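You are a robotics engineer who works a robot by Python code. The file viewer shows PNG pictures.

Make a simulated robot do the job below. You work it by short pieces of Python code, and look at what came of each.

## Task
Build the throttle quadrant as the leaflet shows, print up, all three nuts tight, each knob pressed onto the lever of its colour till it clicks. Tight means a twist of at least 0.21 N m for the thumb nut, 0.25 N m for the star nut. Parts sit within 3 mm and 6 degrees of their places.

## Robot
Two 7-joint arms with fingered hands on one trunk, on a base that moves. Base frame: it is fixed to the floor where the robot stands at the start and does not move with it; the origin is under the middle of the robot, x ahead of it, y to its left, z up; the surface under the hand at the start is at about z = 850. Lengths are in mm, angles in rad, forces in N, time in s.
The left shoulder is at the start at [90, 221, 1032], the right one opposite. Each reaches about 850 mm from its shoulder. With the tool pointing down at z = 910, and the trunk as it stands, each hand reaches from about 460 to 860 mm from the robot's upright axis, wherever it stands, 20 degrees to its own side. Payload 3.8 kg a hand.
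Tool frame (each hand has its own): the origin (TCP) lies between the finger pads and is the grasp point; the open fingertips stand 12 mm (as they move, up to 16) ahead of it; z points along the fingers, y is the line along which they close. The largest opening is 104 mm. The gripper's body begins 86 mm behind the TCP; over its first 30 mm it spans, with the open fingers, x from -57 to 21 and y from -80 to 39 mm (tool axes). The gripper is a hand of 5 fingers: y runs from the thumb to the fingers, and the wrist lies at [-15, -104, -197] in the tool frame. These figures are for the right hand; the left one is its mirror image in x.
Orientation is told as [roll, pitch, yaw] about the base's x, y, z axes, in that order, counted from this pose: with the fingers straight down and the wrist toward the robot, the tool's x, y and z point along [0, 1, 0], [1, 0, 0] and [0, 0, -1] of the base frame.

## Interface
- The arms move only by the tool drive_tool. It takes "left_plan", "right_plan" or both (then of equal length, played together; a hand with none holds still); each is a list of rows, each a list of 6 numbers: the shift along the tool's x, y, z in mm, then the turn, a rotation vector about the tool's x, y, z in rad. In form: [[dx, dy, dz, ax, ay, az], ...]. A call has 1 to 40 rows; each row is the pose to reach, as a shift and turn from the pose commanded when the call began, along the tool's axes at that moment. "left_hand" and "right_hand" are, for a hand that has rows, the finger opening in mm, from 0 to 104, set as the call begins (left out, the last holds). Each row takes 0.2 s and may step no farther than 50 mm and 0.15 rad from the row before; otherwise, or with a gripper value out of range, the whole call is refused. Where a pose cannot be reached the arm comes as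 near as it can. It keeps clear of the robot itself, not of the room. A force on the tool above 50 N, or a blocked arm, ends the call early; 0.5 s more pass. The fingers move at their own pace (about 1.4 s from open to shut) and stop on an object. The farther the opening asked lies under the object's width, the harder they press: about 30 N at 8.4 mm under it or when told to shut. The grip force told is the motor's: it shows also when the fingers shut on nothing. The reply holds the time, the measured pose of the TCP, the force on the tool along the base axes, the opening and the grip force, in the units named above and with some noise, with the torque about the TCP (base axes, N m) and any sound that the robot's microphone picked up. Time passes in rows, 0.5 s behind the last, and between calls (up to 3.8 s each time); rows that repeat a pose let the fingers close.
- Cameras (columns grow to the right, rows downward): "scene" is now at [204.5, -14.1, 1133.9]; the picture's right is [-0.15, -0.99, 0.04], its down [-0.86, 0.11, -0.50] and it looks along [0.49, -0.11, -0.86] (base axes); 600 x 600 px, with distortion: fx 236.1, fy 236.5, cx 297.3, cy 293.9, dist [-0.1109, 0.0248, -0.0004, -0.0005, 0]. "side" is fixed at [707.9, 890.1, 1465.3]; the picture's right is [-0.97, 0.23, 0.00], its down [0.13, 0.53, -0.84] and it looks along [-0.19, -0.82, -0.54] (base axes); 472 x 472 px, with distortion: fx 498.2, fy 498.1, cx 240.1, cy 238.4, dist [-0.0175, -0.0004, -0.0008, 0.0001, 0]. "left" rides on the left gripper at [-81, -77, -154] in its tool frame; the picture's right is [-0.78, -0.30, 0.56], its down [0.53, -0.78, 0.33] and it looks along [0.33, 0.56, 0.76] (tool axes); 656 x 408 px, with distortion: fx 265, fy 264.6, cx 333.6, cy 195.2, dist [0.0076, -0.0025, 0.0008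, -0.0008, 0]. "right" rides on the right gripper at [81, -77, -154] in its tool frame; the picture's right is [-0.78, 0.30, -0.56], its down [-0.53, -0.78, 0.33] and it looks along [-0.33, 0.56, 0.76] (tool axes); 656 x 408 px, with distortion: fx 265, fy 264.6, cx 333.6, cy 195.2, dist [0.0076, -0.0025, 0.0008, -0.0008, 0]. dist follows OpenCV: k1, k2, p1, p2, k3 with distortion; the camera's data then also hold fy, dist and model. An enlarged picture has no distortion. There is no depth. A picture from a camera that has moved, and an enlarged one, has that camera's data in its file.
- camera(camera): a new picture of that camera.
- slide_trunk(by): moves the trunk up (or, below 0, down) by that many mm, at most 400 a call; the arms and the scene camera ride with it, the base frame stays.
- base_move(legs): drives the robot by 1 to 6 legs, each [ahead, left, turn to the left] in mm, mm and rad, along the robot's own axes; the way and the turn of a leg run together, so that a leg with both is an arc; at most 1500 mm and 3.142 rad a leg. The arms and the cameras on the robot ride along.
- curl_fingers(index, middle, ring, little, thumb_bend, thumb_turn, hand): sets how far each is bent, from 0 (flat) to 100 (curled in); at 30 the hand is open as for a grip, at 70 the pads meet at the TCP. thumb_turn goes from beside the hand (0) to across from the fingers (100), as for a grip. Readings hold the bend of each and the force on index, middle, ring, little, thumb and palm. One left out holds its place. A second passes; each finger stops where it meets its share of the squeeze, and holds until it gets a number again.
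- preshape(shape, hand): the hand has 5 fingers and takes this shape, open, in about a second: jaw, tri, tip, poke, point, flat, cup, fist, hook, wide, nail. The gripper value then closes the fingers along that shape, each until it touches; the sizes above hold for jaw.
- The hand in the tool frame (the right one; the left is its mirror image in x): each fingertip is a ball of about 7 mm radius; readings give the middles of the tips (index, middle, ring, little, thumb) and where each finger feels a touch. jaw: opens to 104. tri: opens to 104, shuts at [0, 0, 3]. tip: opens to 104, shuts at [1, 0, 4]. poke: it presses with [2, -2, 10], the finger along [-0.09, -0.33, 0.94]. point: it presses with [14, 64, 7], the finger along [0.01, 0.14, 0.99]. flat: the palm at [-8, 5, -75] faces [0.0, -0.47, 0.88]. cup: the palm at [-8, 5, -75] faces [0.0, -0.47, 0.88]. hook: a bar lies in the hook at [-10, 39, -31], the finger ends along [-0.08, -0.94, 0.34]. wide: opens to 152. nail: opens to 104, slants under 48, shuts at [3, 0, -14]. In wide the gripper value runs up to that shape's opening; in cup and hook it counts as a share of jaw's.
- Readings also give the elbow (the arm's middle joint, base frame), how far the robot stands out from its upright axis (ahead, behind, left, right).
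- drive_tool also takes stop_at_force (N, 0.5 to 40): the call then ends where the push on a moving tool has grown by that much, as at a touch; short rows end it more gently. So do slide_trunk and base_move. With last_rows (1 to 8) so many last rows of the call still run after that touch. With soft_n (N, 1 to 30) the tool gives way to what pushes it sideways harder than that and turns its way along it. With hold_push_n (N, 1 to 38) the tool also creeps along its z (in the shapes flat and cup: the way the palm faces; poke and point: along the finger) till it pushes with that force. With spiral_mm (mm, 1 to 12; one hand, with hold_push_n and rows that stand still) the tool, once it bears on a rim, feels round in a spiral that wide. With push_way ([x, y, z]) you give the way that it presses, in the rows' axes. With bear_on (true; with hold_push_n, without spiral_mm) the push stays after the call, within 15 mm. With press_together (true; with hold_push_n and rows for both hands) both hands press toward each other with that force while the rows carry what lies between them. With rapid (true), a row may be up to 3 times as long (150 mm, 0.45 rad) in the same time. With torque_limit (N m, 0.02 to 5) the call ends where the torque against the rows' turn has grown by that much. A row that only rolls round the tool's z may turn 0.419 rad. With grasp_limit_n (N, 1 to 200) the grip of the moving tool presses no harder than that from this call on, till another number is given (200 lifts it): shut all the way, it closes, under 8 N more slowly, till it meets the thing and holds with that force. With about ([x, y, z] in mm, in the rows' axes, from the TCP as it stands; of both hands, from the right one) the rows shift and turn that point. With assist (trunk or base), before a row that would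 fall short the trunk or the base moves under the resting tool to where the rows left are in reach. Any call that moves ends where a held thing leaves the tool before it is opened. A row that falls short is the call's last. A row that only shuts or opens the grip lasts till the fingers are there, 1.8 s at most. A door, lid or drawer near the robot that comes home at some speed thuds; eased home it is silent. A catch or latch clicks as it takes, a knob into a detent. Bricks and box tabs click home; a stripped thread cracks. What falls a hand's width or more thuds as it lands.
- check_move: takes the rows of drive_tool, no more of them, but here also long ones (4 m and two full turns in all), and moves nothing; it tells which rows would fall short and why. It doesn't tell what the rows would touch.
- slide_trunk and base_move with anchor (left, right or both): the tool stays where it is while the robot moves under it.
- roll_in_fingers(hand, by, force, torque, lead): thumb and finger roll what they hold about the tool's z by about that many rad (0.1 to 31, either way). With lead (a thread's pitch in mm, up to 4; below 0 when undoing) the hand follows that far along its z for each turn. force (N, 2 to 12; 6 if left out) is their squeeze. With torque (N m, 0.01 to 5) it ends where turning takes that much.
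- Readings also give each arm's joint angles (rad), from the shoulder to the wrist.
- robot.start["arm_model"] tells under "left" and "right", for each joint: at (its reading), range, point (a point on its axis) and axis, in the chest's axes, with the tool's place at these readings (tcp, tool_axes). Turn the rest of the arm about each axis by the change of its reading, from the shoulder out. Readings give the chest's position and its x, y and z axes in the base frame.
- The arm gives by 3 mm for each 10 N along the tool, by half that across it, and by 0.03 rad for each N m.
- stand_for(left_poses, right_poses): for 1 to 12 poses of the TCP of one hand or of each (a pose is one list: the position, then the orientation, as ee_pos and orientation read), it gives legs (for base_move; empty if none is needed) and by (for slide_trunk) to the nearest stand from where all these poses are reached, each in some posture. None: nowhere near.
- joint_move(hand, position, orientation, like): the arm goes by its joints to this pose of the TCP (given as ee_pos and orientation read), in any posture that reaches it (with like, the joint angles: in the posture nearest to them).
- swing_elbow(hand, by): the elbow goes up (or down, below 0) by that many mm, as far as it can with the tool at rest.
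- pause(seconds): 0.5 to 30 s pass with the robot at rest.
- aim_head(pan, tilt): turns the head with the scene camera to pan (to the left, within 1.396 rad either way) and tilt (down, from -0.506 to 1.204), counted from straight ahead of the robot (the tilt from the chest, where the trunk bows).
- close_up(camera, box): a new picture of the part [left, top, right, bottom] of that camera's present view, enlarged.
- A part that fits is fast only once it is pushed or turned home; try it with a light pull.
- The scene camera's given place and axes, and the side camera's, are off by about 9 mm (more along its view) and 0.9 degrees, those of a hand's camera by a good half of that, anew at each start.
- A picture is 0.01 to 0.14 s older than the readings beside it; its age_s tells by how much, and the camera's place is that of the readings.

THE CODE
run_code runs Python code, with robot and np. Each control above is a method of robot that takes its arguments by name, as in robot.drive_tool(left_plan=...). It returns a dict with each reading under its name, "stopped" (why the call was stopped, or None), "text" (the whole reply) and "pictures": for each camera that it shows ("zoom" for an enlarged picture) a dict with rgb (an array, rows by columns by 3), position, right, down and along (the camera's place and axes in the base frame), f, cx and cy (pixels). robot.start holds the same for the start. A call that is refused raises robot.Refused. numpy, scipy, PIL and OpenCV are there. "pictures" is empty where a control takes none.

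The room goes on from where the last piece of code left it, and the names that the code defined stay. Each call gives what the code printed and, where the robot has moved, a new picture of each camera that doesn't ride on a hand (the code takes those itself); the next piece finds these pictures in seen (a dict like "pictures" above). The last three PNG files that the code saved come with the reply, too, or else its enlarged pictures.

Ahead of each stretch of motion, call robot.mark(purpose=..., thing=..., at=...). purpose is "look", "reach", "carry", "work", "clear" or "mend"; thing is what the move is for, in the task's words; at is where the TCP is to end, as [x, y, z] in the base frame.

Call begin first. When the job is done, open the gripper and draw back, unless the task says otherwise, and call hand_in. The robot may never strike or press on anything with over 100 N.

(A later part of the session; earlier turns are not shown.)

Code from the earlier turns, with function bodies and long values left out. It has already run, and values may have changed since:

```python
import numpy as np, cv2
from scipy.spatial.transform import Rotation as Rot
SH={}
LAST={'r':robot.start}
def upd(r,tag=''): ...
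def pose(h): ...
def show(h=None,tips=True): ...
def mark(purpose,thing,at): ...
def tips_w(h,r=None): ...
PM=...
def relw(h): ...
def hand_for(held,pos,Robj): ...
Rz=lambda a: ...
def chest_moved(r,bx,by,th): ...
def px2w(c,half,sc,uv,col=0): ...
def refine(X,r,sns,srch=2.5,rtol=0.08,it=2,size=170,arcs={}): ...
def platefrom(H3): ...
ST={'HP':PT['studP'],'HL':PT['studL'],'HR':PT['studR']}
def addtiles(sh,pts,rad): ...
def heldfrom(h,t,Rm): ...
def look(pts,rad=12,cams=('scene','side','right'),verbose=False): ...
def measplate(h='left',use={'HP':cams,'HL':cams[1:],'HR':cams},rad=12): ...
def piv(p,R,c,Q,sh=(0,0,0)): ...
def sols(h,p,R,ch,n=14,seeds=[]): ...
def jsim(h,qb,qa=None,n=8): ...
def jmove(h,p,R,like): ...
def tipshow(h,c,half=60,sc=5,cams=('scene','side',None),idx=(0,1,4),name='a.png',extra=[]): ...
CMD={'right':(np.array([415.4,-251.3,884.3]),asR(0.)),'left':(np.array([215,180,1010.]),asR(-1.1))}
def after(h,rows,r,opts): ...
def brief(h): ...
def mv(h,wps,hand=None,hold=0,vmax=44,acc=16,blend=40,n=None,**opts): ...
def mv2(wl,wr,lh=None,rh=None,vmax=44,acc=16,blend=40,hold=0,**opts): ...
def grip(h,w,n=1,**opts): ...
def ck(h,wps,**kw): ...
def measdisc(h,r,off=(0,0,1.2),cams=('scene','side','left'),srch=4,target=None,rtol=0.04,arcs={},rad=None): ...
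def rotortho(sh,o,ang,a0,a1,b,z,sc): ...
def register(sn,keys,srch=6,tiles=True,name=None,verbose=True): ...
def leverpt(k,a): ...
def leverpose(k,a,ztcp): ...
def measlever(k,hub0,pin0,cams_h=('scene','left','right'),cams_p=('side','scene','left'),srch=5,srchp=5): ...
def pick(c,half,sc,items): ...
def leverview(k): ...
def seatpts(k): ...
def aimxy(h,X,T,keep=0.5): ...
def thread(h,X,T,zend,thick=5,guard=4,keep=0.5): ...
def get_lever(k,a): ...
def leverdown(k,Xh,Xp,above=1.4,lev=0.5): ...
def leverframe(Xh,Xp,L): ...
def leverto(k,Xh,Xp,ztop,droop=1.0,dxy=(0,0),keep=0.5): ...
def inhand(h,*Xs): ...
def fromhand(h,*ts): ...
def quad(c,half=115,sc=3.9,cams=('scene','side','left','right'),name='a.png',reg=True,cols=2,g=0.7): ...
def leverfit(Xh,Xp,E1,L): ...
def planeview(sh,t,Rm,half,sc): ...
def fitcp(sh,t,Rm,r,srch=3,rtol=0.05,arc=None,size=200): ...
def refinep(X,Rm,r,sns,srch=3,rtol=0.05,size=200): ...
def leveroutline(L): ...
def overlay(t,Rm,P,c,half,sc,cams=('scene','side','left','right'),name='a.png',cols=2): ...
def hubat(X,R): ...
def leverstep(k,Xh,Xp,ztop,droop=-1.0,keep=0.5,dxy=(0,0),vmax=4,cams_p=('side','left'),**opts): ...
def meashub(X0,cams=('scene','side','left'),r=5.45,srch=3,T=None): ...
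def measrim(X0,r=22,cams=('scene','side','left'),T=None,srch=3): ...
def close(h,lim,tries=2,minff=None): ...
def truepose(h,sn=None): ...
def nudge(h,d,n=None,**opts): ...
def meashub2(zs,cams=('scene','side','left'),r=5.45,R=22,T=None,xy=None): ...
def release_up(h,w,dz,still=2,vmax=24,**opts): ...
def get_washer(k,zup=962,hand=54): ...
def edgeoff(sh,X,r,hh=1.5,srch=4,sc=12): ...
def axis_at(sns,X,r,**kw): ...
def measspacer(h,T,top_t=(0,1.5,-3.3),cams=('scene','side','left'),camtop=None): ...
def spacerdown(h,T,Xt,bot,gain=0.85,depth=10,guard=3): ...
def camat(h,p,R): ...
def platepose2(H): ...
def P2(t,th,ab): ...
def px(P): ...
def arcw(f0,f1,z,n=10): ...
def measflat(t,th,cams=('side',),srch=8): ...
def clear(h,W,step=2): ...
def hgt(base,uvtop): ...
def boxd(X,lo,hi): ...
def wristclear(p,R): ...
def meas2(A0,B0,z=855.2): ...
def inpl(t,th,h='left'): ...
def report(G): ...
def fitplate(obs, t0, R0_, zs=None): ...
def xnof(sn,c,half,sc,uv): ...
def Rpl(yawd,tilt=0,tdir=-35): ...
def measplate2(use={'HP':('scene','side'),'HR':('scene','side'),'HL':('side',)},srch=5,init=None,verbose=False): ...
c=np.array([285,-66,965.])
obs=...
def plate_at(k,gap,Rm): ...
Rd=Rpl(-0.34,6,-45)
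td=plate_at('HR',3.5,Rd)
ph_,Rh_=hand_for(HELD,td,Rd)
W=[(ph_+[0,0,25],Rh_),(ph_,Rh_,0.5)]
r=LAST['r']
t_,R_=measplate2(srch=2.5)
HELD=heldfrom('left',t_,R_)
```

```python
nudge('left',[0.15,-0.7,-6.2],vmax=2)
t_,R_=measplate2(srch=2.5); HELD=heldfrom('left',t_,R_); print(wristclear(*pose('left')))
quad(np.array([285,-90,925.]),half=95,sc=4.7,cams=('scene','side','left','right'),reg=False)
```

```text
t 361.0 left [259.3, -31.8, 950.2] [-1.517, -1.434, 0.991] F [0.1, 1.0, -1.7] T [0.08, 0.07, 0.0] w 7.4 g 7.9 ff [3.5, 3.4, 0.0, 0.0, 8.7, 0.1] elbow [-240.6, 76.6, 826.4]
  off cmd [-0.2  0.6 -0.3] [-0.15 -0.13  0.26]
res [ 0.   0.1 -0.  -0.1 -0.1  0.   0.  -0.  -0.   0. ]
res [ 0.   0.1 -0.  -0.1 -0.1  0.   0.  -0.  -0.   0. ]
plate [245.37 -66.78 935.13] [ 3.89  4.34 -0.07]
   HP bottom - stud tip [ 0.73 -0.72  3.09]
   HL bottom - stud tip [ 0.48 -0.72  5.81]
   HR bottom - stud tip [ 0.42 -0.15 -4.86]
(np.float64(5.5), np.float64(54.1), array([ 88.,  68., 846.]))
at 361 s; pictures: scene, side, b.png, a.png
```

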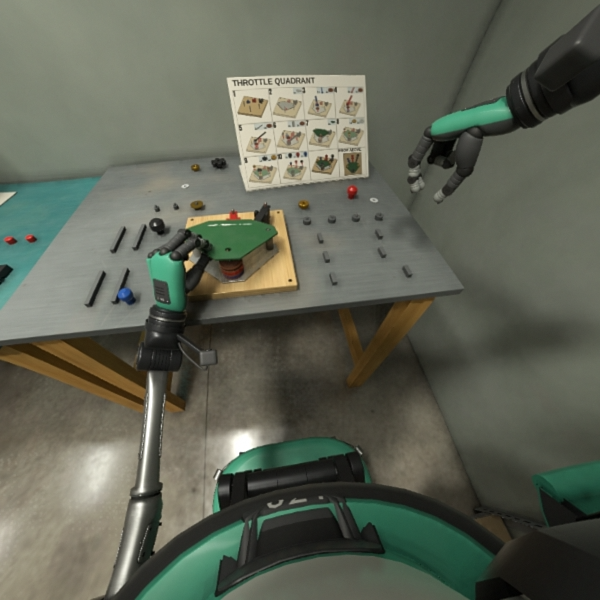

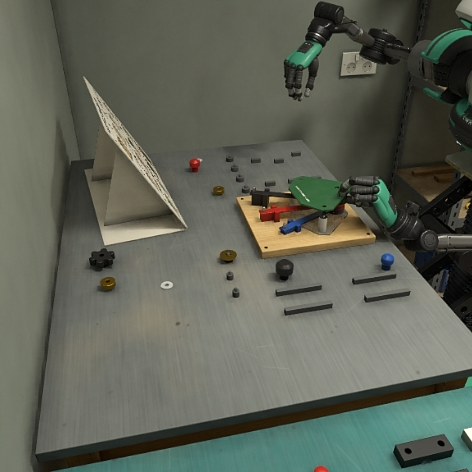

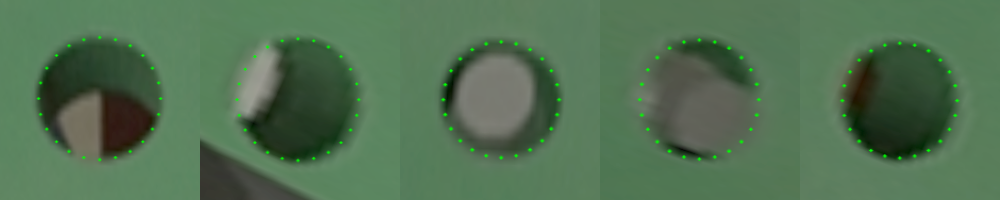

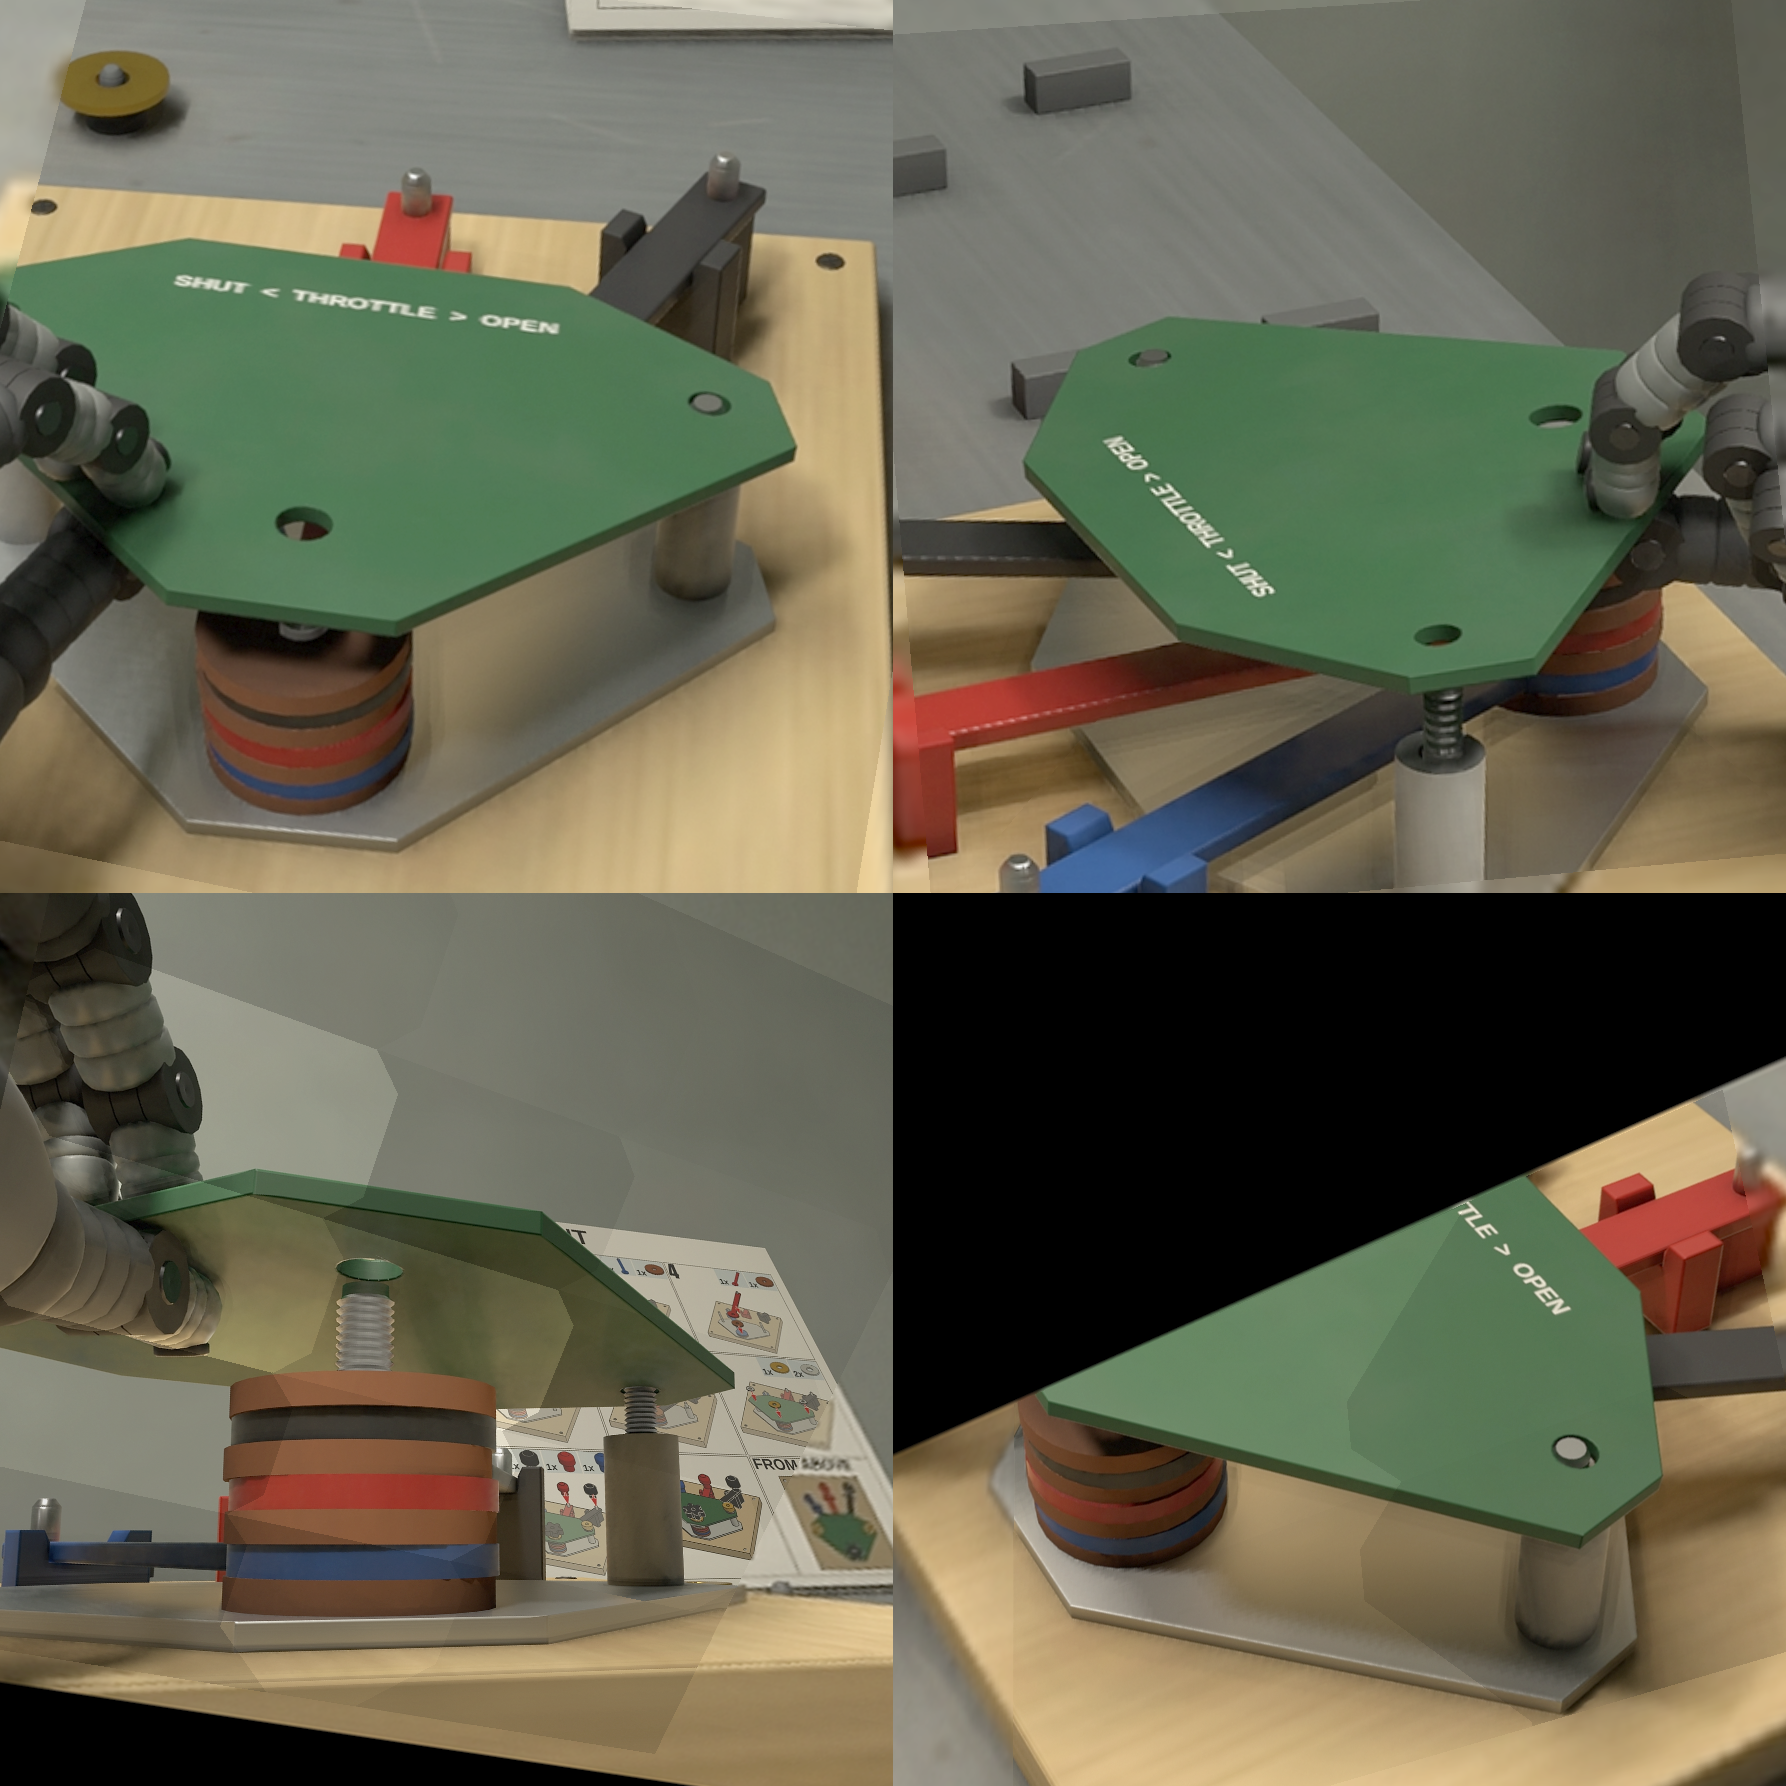

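```python
pc,Rc=CMD['left']; pm,Rm=pose('left'); cth=pm+Rm@np.array([2.4,-20.3,6.4])
W=[piv(pc,Rc,cth,Rz(np.radians(12)),(-0.4,0.4,0.3))]
print(wristclear(*W[0]))
r=ck('left',W+[(W[0][0]+[0,0,-20],W[0][1])],vmax=8,acc=3)
if 'every row' in r['text']:
    mv('left',W,vmax=8,acc=3)
    print(LAST['r']['left_fingertips'])
    t_,R_=measplate2(init=(t_,R_),srch=3); HELD=heldfrom('left',t_,R_); print(wristclear(*pose('left')))
    _=report({k:t_+R_@np.r_[PM[k],0] for k in('HP','HL','HR')})
    quad(np.array([275,-60,925.]),half=110,sc=4.0,cams=('scene','side','left','right'),reg=False)
```

```text
(np.float64(15.1), np.float64(51.9), array([ 71.,  30., 847.]))
13 rows: every row is in reach
t 363.8 left [257.8, -32.6, 951.2] [-1.508, -1.434, 1.186] F [-0.1, 0.2, -1.4] T [0.07, 0.08, -0.08] w 7.4 g 8.8 ff [3.9, 3.6, 0.0, 0.0, 9.3, 0.0] elbow [-256.9, 69.1, 827.8]
  off cmd [-0.8  0.5  0.4] [-0.09 -0.1  -0.06]
[[-4.3, -11.8, -8.3], [9.3, -6.8, -10.4], [24.6, -10.5, -61.6], [36.3, -8.8, -67.2], [2.1, -25.5, 6.7]]
res [-0.1  0.  -0.2 -0.  -0.   0.1 -0.  -0.1  0.1  0. ]
res [ 0.1  0.1 -0.1 -0.1 -0.3  0.2 -0.  -0.2 -0.1 -0. ]
plate [243.73 -68.43 934.39] [4.44 3.7  1.04]
   HP bottom - stud tip [-0.87 -2.34  2.35]
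   HL bottom - stud tip [-2.62 -1.21  6.51]
   HR bottom - stud tip [ 0.39 -0.52 -5.67]
(np.float64(15.5), np.float64(52.6), array([ 70.,  31., 847.]))
plate [243.73 -68.43 934.39] [4.44 3.7  1.04] res [0. 0. 0.]
{'t': array([-35.79, -21.9 ,  -1.84]), 'R': array([[ 0.34,  0.92, -0.19],
       [-0.01,  0.2 ,  0.98],
       [ 0.94, -0.33,  0.08]])} alpha -19.3
index tip [ 4.5 33.2  3.5] depth 13.3
middle tip [ 7.  47.5  5.7] depth 5.0
thumb tip [20.9 31.4 -9.9] depth 26.2
corners z [np.float64(930.4), np.float64(919.7), np.float64(918.6), np.float64(920.2), np.float64(927.2), np.float64(932.7), np.float64(934.7), np.float64(933.8)]
at 364 s; pictures: scene, side, b.png, a.png
```

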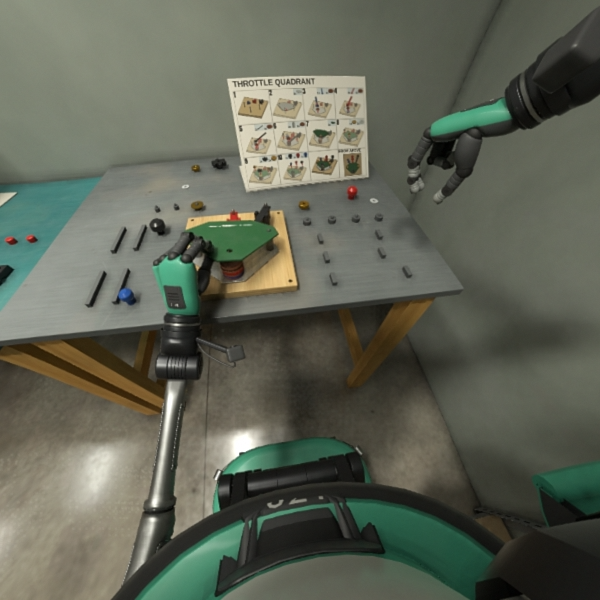

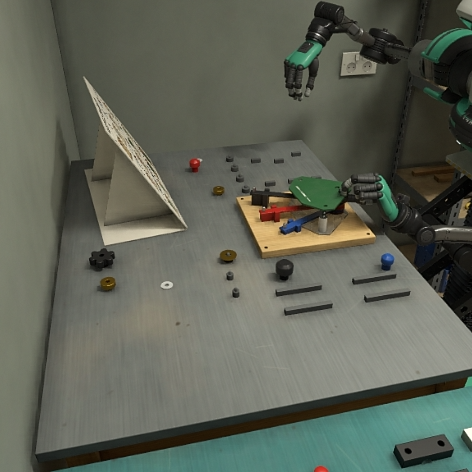

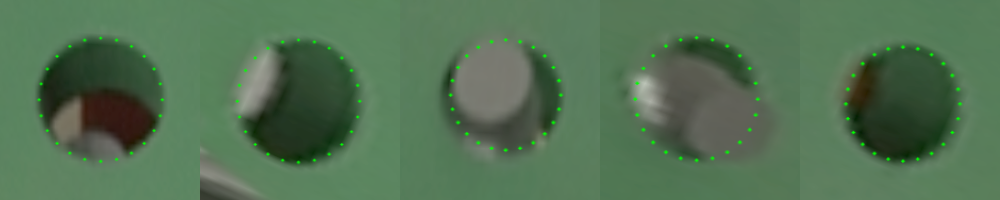

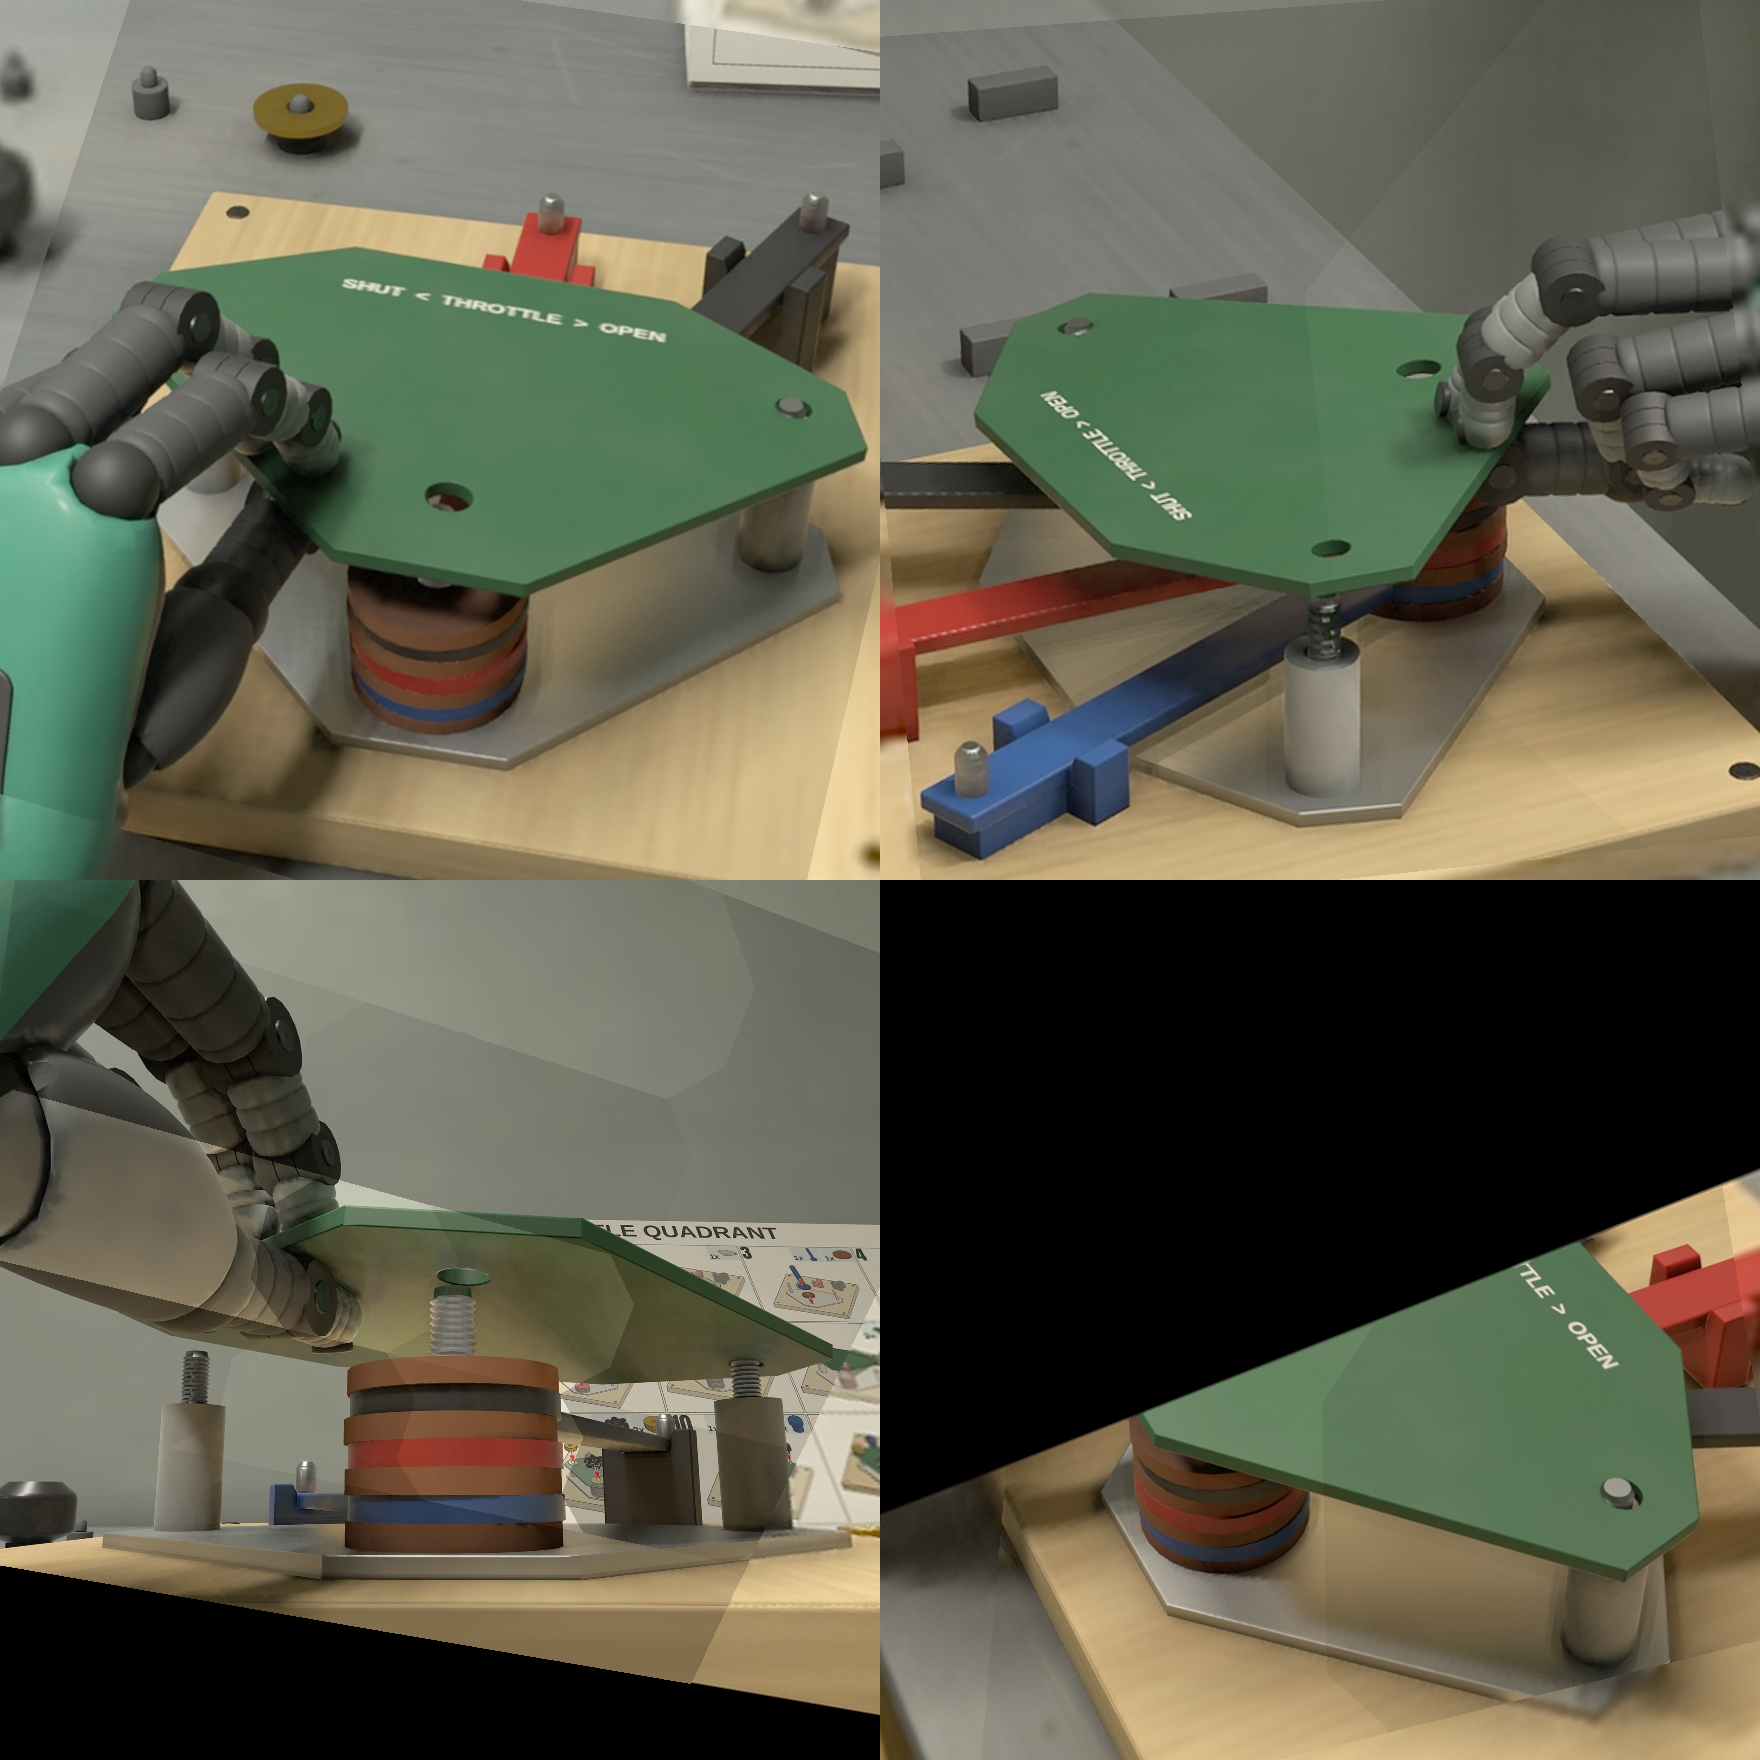

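```python
pc,Rc=CMD['left']
Q=Rot.from_rotvec([np.radians(-1.5),0,0]).as_matrix()
W=[piv(pc,Rc,t_,Q,(1.45,2.0,-1.0))]
mv('left',W,vmax=3,acc=3)
t_,R_=measplate2(init=(t_+[0.9,2.2,-1],Rz(np.radians(-1.3))@Q@R_),srch=2.5); HELD=heldfrom('left',t_,R_); print(wristclear(*pose('left')))
quad(np.array([275,-60,925.]),half=110,sc=4.0,cams=('scene','side','left','right'),reg=False)
```

```text
t 364.9 left [259.2, -30.6, 950.1] [-1.555, -1.412, 1.237] F [-0.9, -0.1, -1.0] T [0.1, 0.06, -0.06] w 7.4 g 9.0 ff [3.7, 3.7, 0.0, 0.0, 9.4, 0.1] elbow [-256.8, 63.5, 831.2]
  off cmd [-0.9  0.1  1.2] [ 0.09 -0.02  0.2 ]
res [ 0.   0.1 -0.1 -0.1 -0.1  0.   0.  -0.  -0.  -0. ]
res [ 0.   0.1 -0.1 -0.1 -0.1  0.   0.  -0.  -0.  -0. ]
plate [244.98 -66.53 933.34] [3.54 4.03 0.14]
   HP bottom - stud tip [ 0.35 -0.51  1.3 ]
   HL bottom - stud tip [-0.22 -0.25  3.87]
   HR bottom - stud tip [ 0.41  0.25 -5.85]
(np.float64(13.2), np.float64(51.2), array([ 71.,  30., 845.]))
at 365 s; pictures: scene, side, b.png, a.png
```

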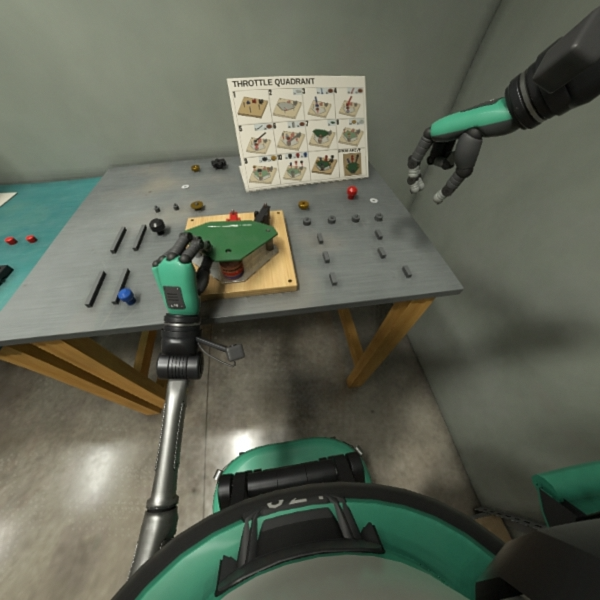

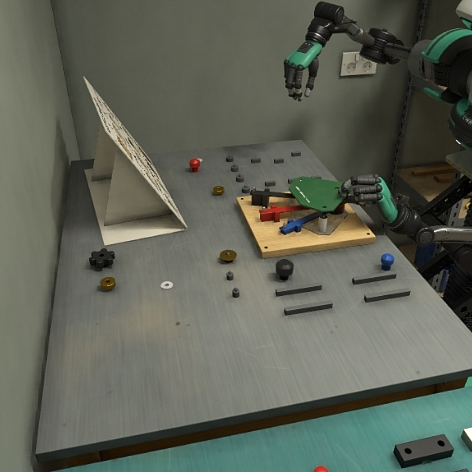

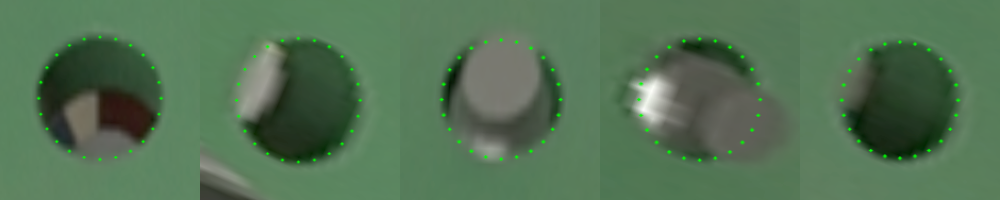

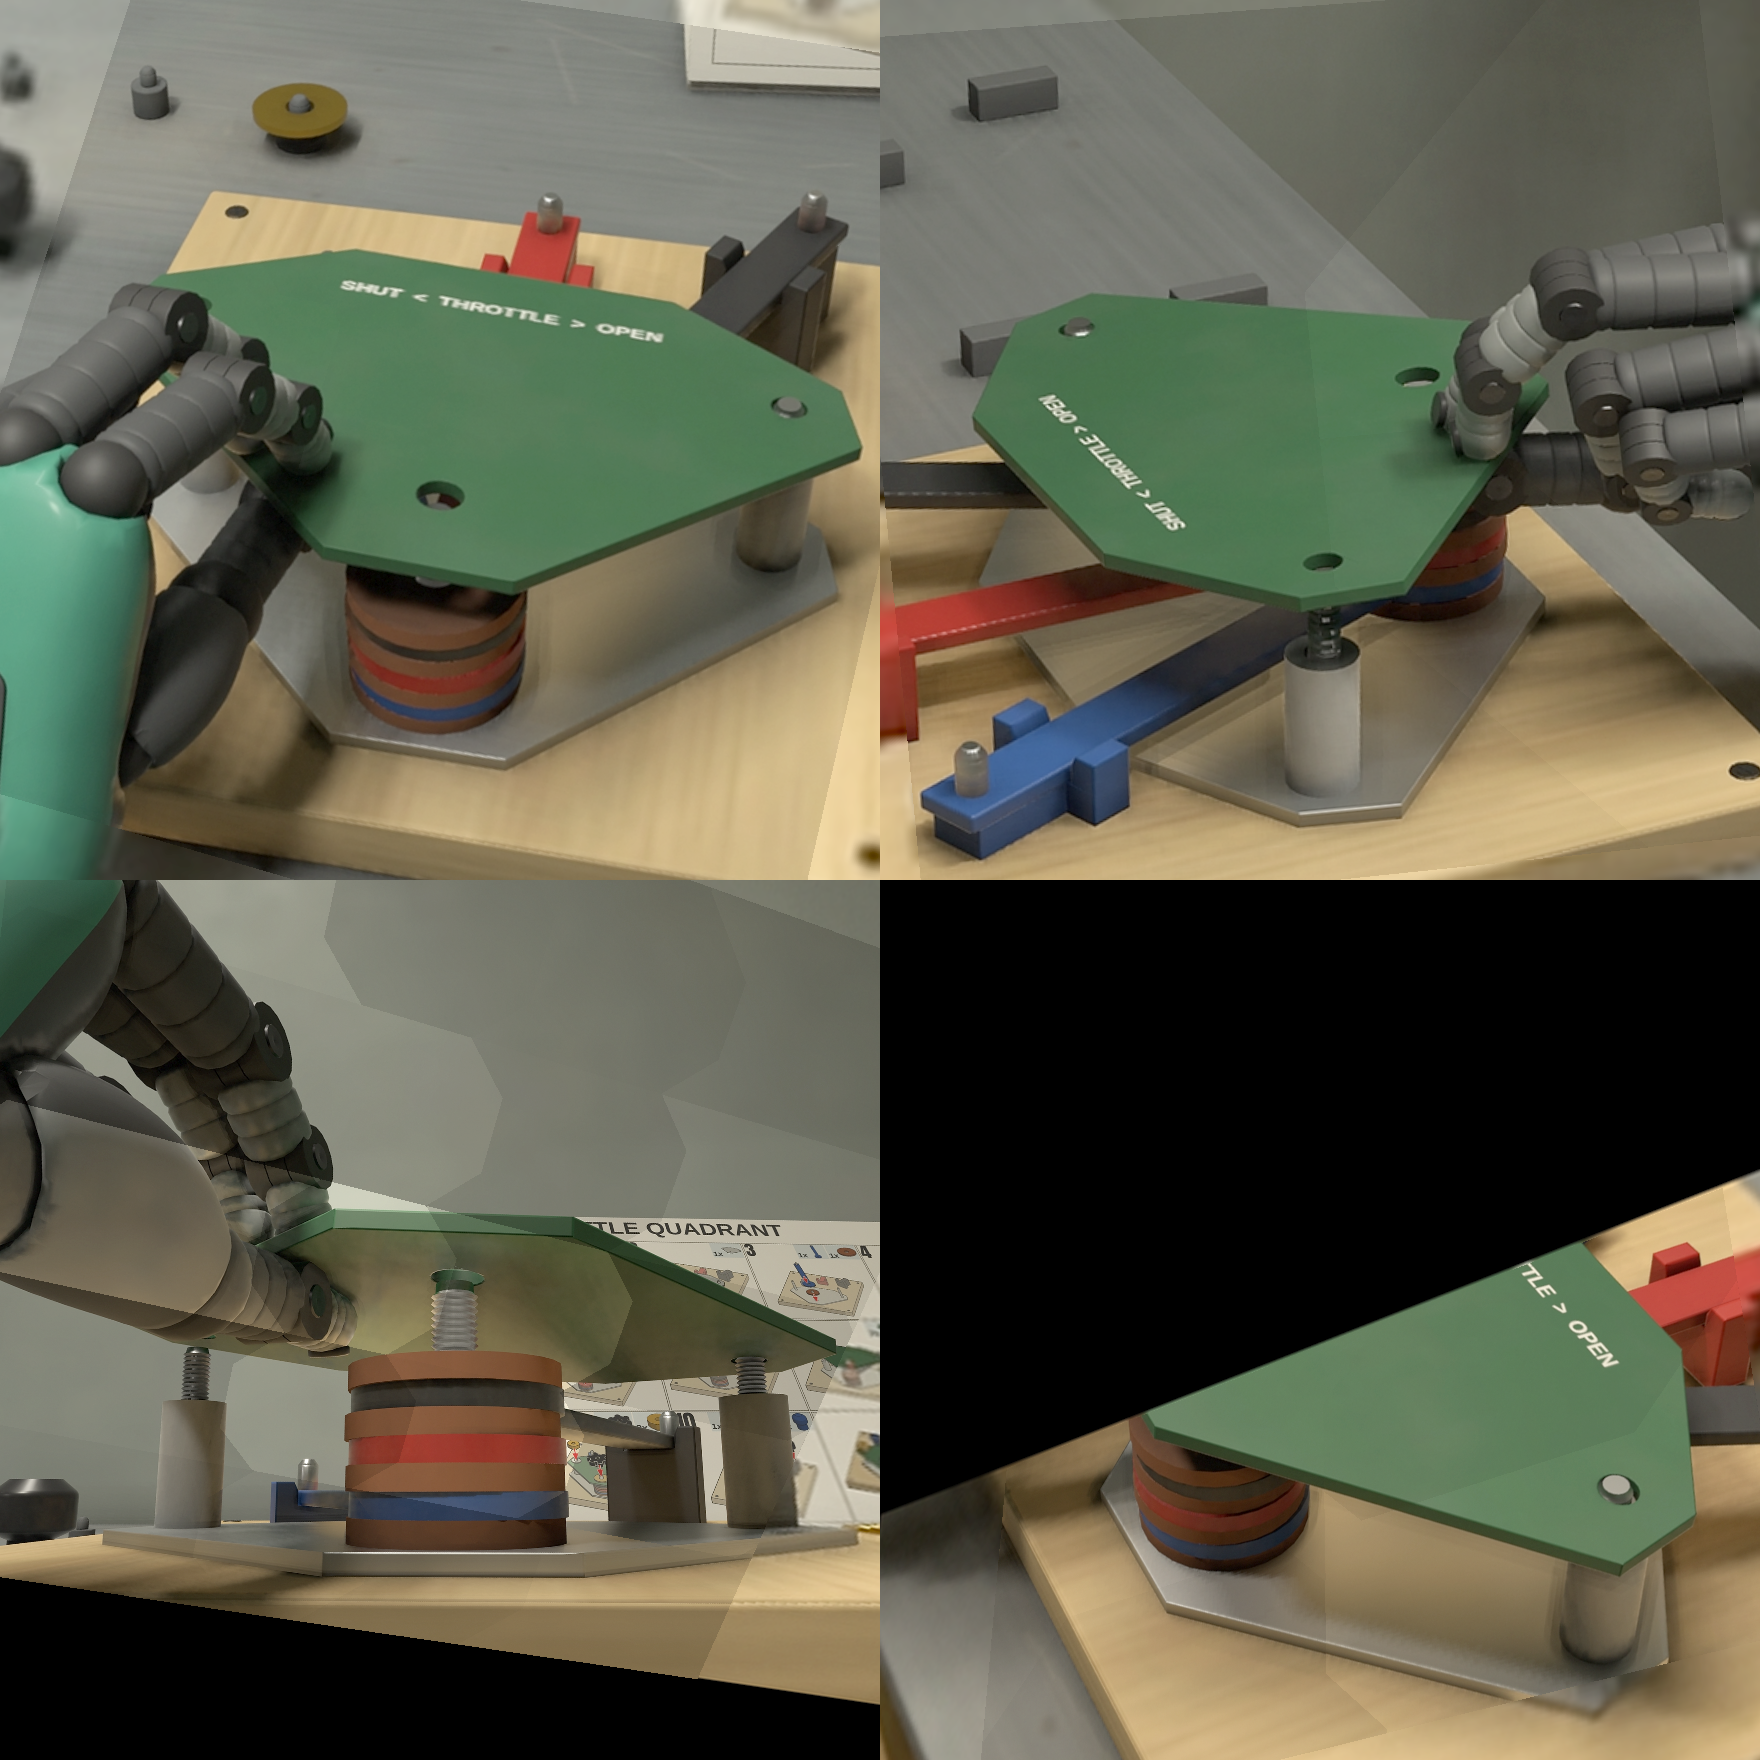

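```python
pc,Rc=CMD['left']
mv('left',[(pc+[-0.2,0.4,-1.5],Rc),(pc+[-0.2,0.4,-10],Rc)],vmax=2.5,acc=3,blend=0.5,stop_at_force=4)
print(wristclear(*pose('left')),LAST['r']['left_fingertips'])
quad(np.array([275,-60,918.]),half=110,sc=4.0,cams=('scene','side','left','right'),reg=False)
```

```text
t 366.3 left [258.6, -28.9, 938.8] [-1.555, -1.412, 1.237] F [-0.6, -0.3, -2.3] T [0.03, 0.09, -0.01] w 7.4 g 7.8 ff [3.8, 3.3, 0.0, 0.1, 9.0, 0.0] elbow [-258.7, 60.6, 832.0]
  off cmd [-1.3  1.4 -0.1] [ 0.09 -0.02  0.2 ]
(np.float64(4.5), np.float64(47.3), array([ 70.,  31., 834.])) [[-4.3, -11.8, -8.3], [10.3, -7.3, -11.0], [24.6, -10.5, -61.6], [36.3, -8.8, -67.2], [2.1, -25.5, 6.7]]
at 366 s; pictures: scene, side, a.png
```

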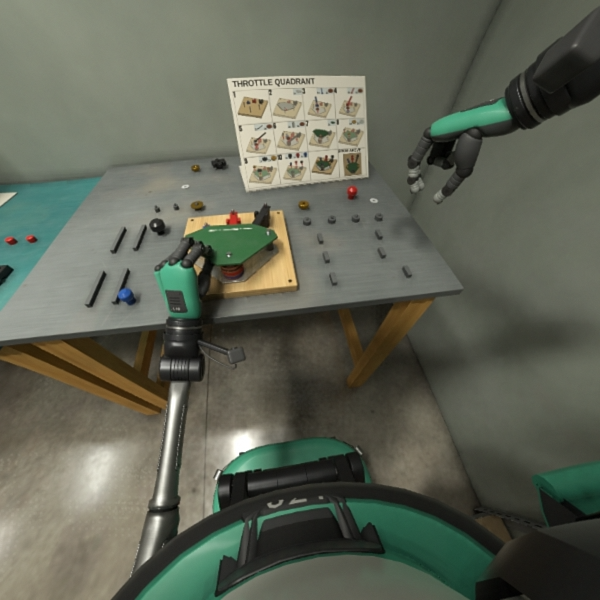

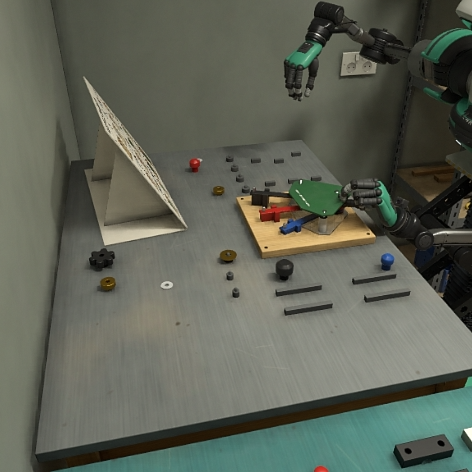

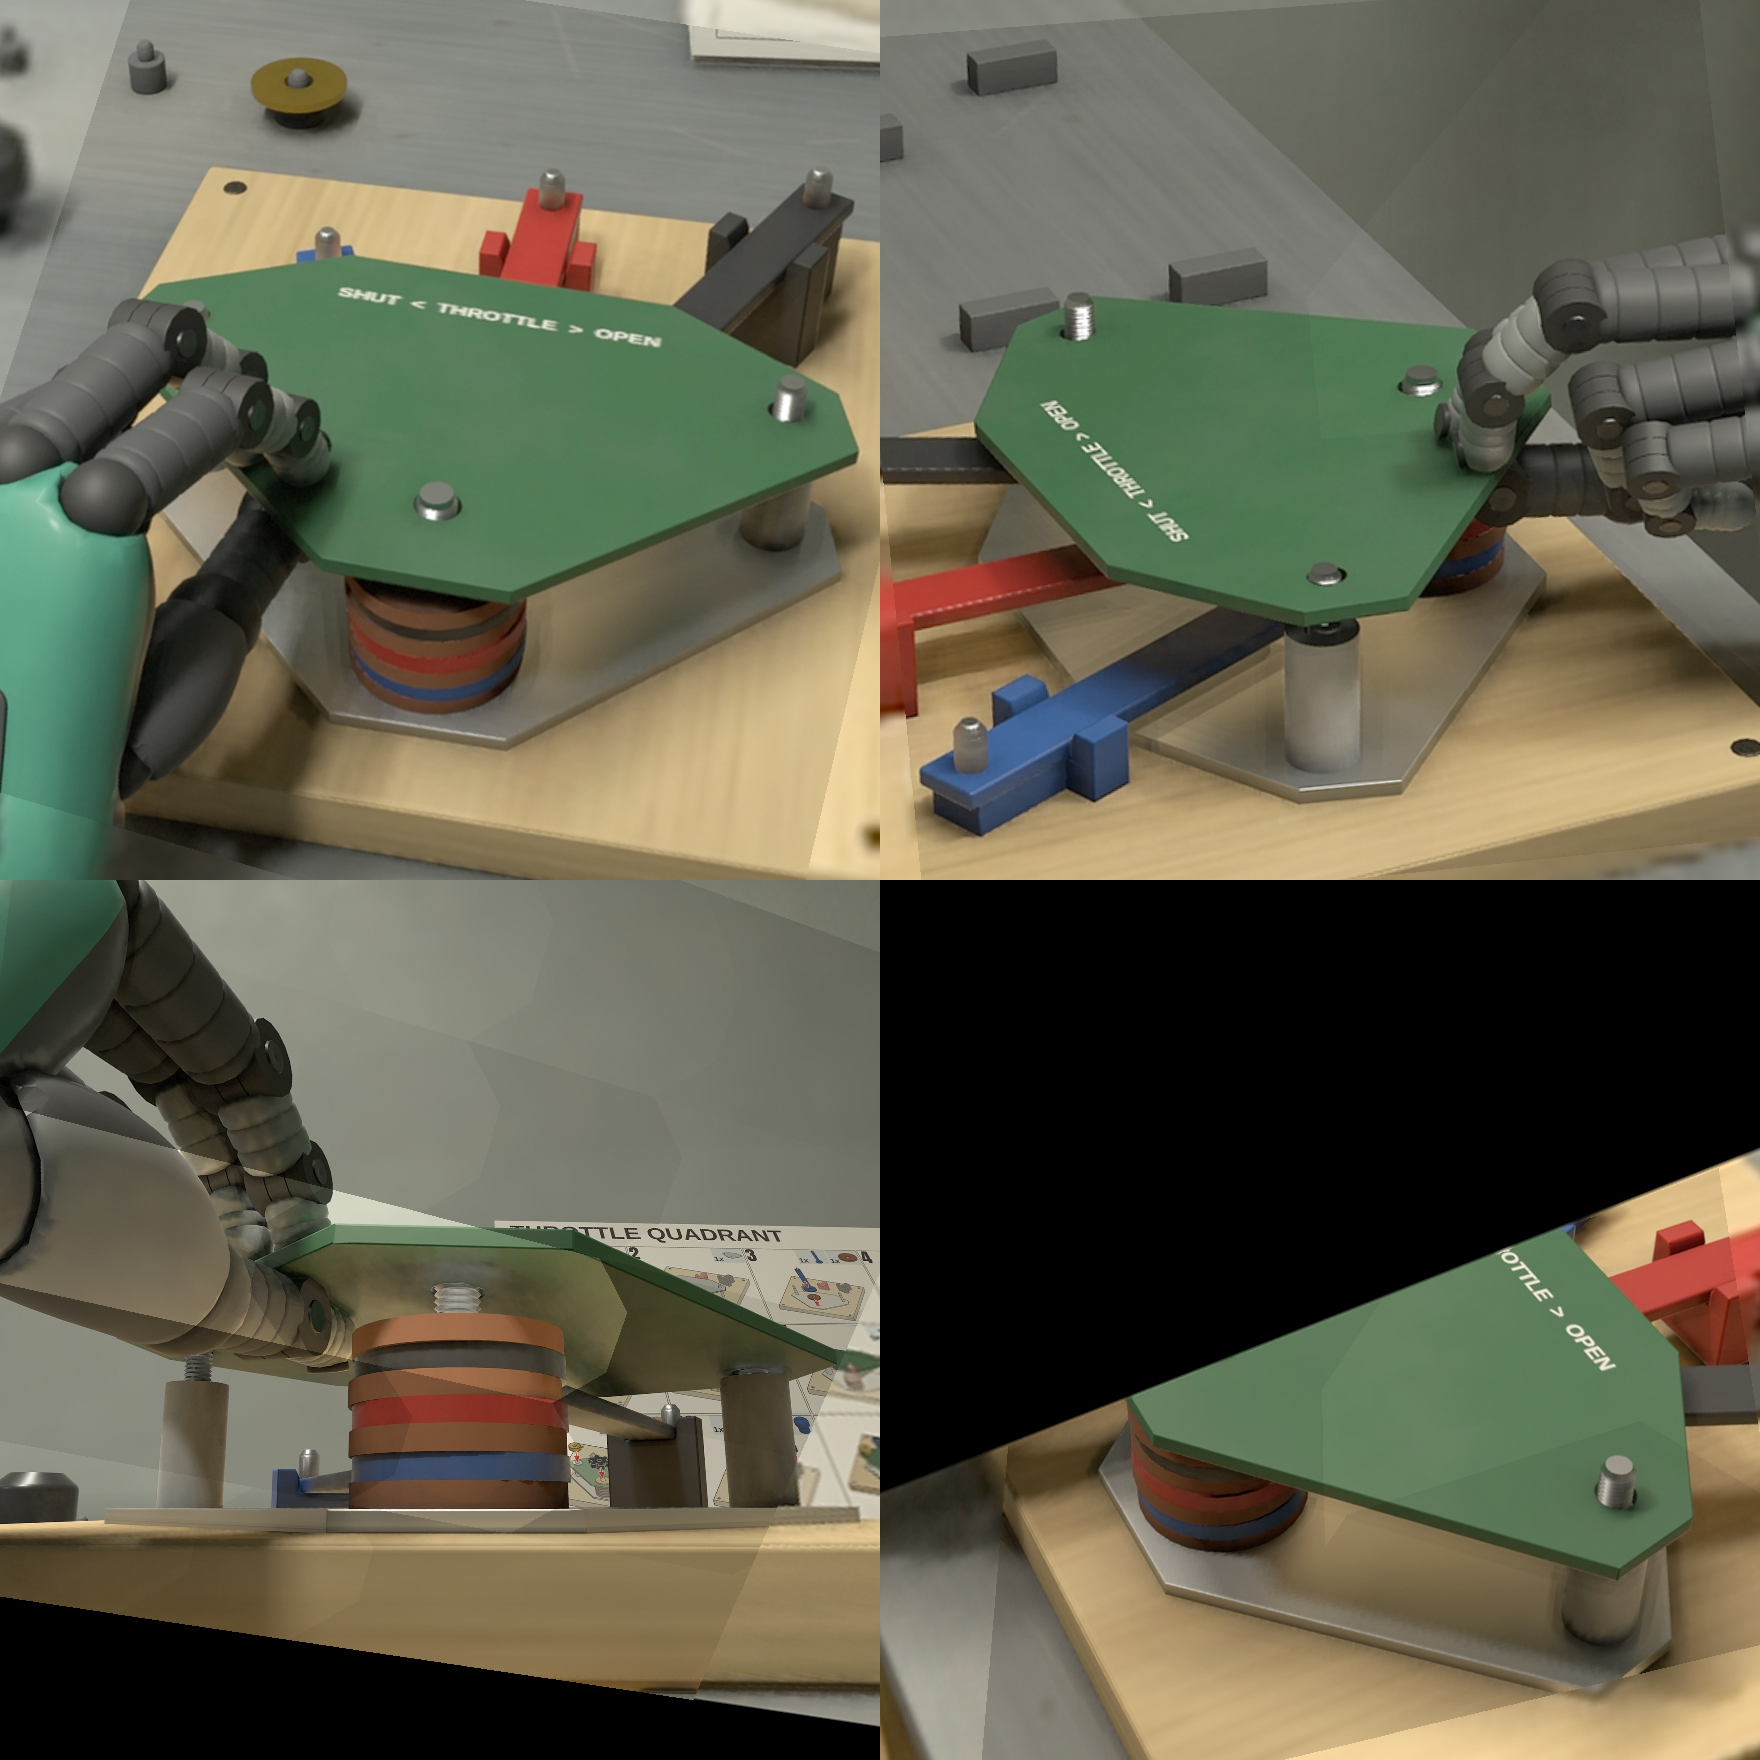

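```python
mark('clear','green plate',[205,-10,945])
r=upd(robot.curl_fingers(hand='left',thumb_bend=52),'curl'); show('left'); print(r['left_bend']); print(tips_w('left'))
quad(np.array([275,-60,912.]),half=110,sc=4.0,cams=('scene','side','left','right'),reg=False)
```

```text
t 367.6 stopped: None base [-255.2, -132.5, -0.001] chest [-237.0, -133.0, 1126.5]
  left [259.3, -29.6, 939.4] [-1.573, -1.411, 1.258] F [-0.2, 0.0, -0.8] T [0.01, -0.02, 0.01] w 16.6 g 0.4 fingers
   ff [0.0, 0.0, 0.1, 0.0, 0.8, 0.0] tips [[-4.4, -7.1, -8.2], [10.1, -6.4, -11.7], [24.6, -10.5, -61.6], [36.3, -8.8, -67.2], [2.7, -36.5, 3.4]] 
   q [-0.131, -0.073, -0.122, 1.962, 2.864, -0.552, -2.731] elbow [-258.5, 63.4, 833.1]
  > left_mean force: [-0.05, 0.06, -0.59]
  > left_touch: [-, -, -, -, [1.7, -30.0, 2.8]]
  > right_mean force: [0.2, -0.16, -0.13]
[77.0, 78.0, 100.0, 100.0, 55.0, 100.0]
[[249.81 -32.26 933.09]
 [250.95 -17.46 931.47]
 [207.74  10.98 925.1 ]
 [206.08  23.96 924.91]
 [261.57 -33.64 902.94]]
at 368 s; pictures: scene, side, a.png
```

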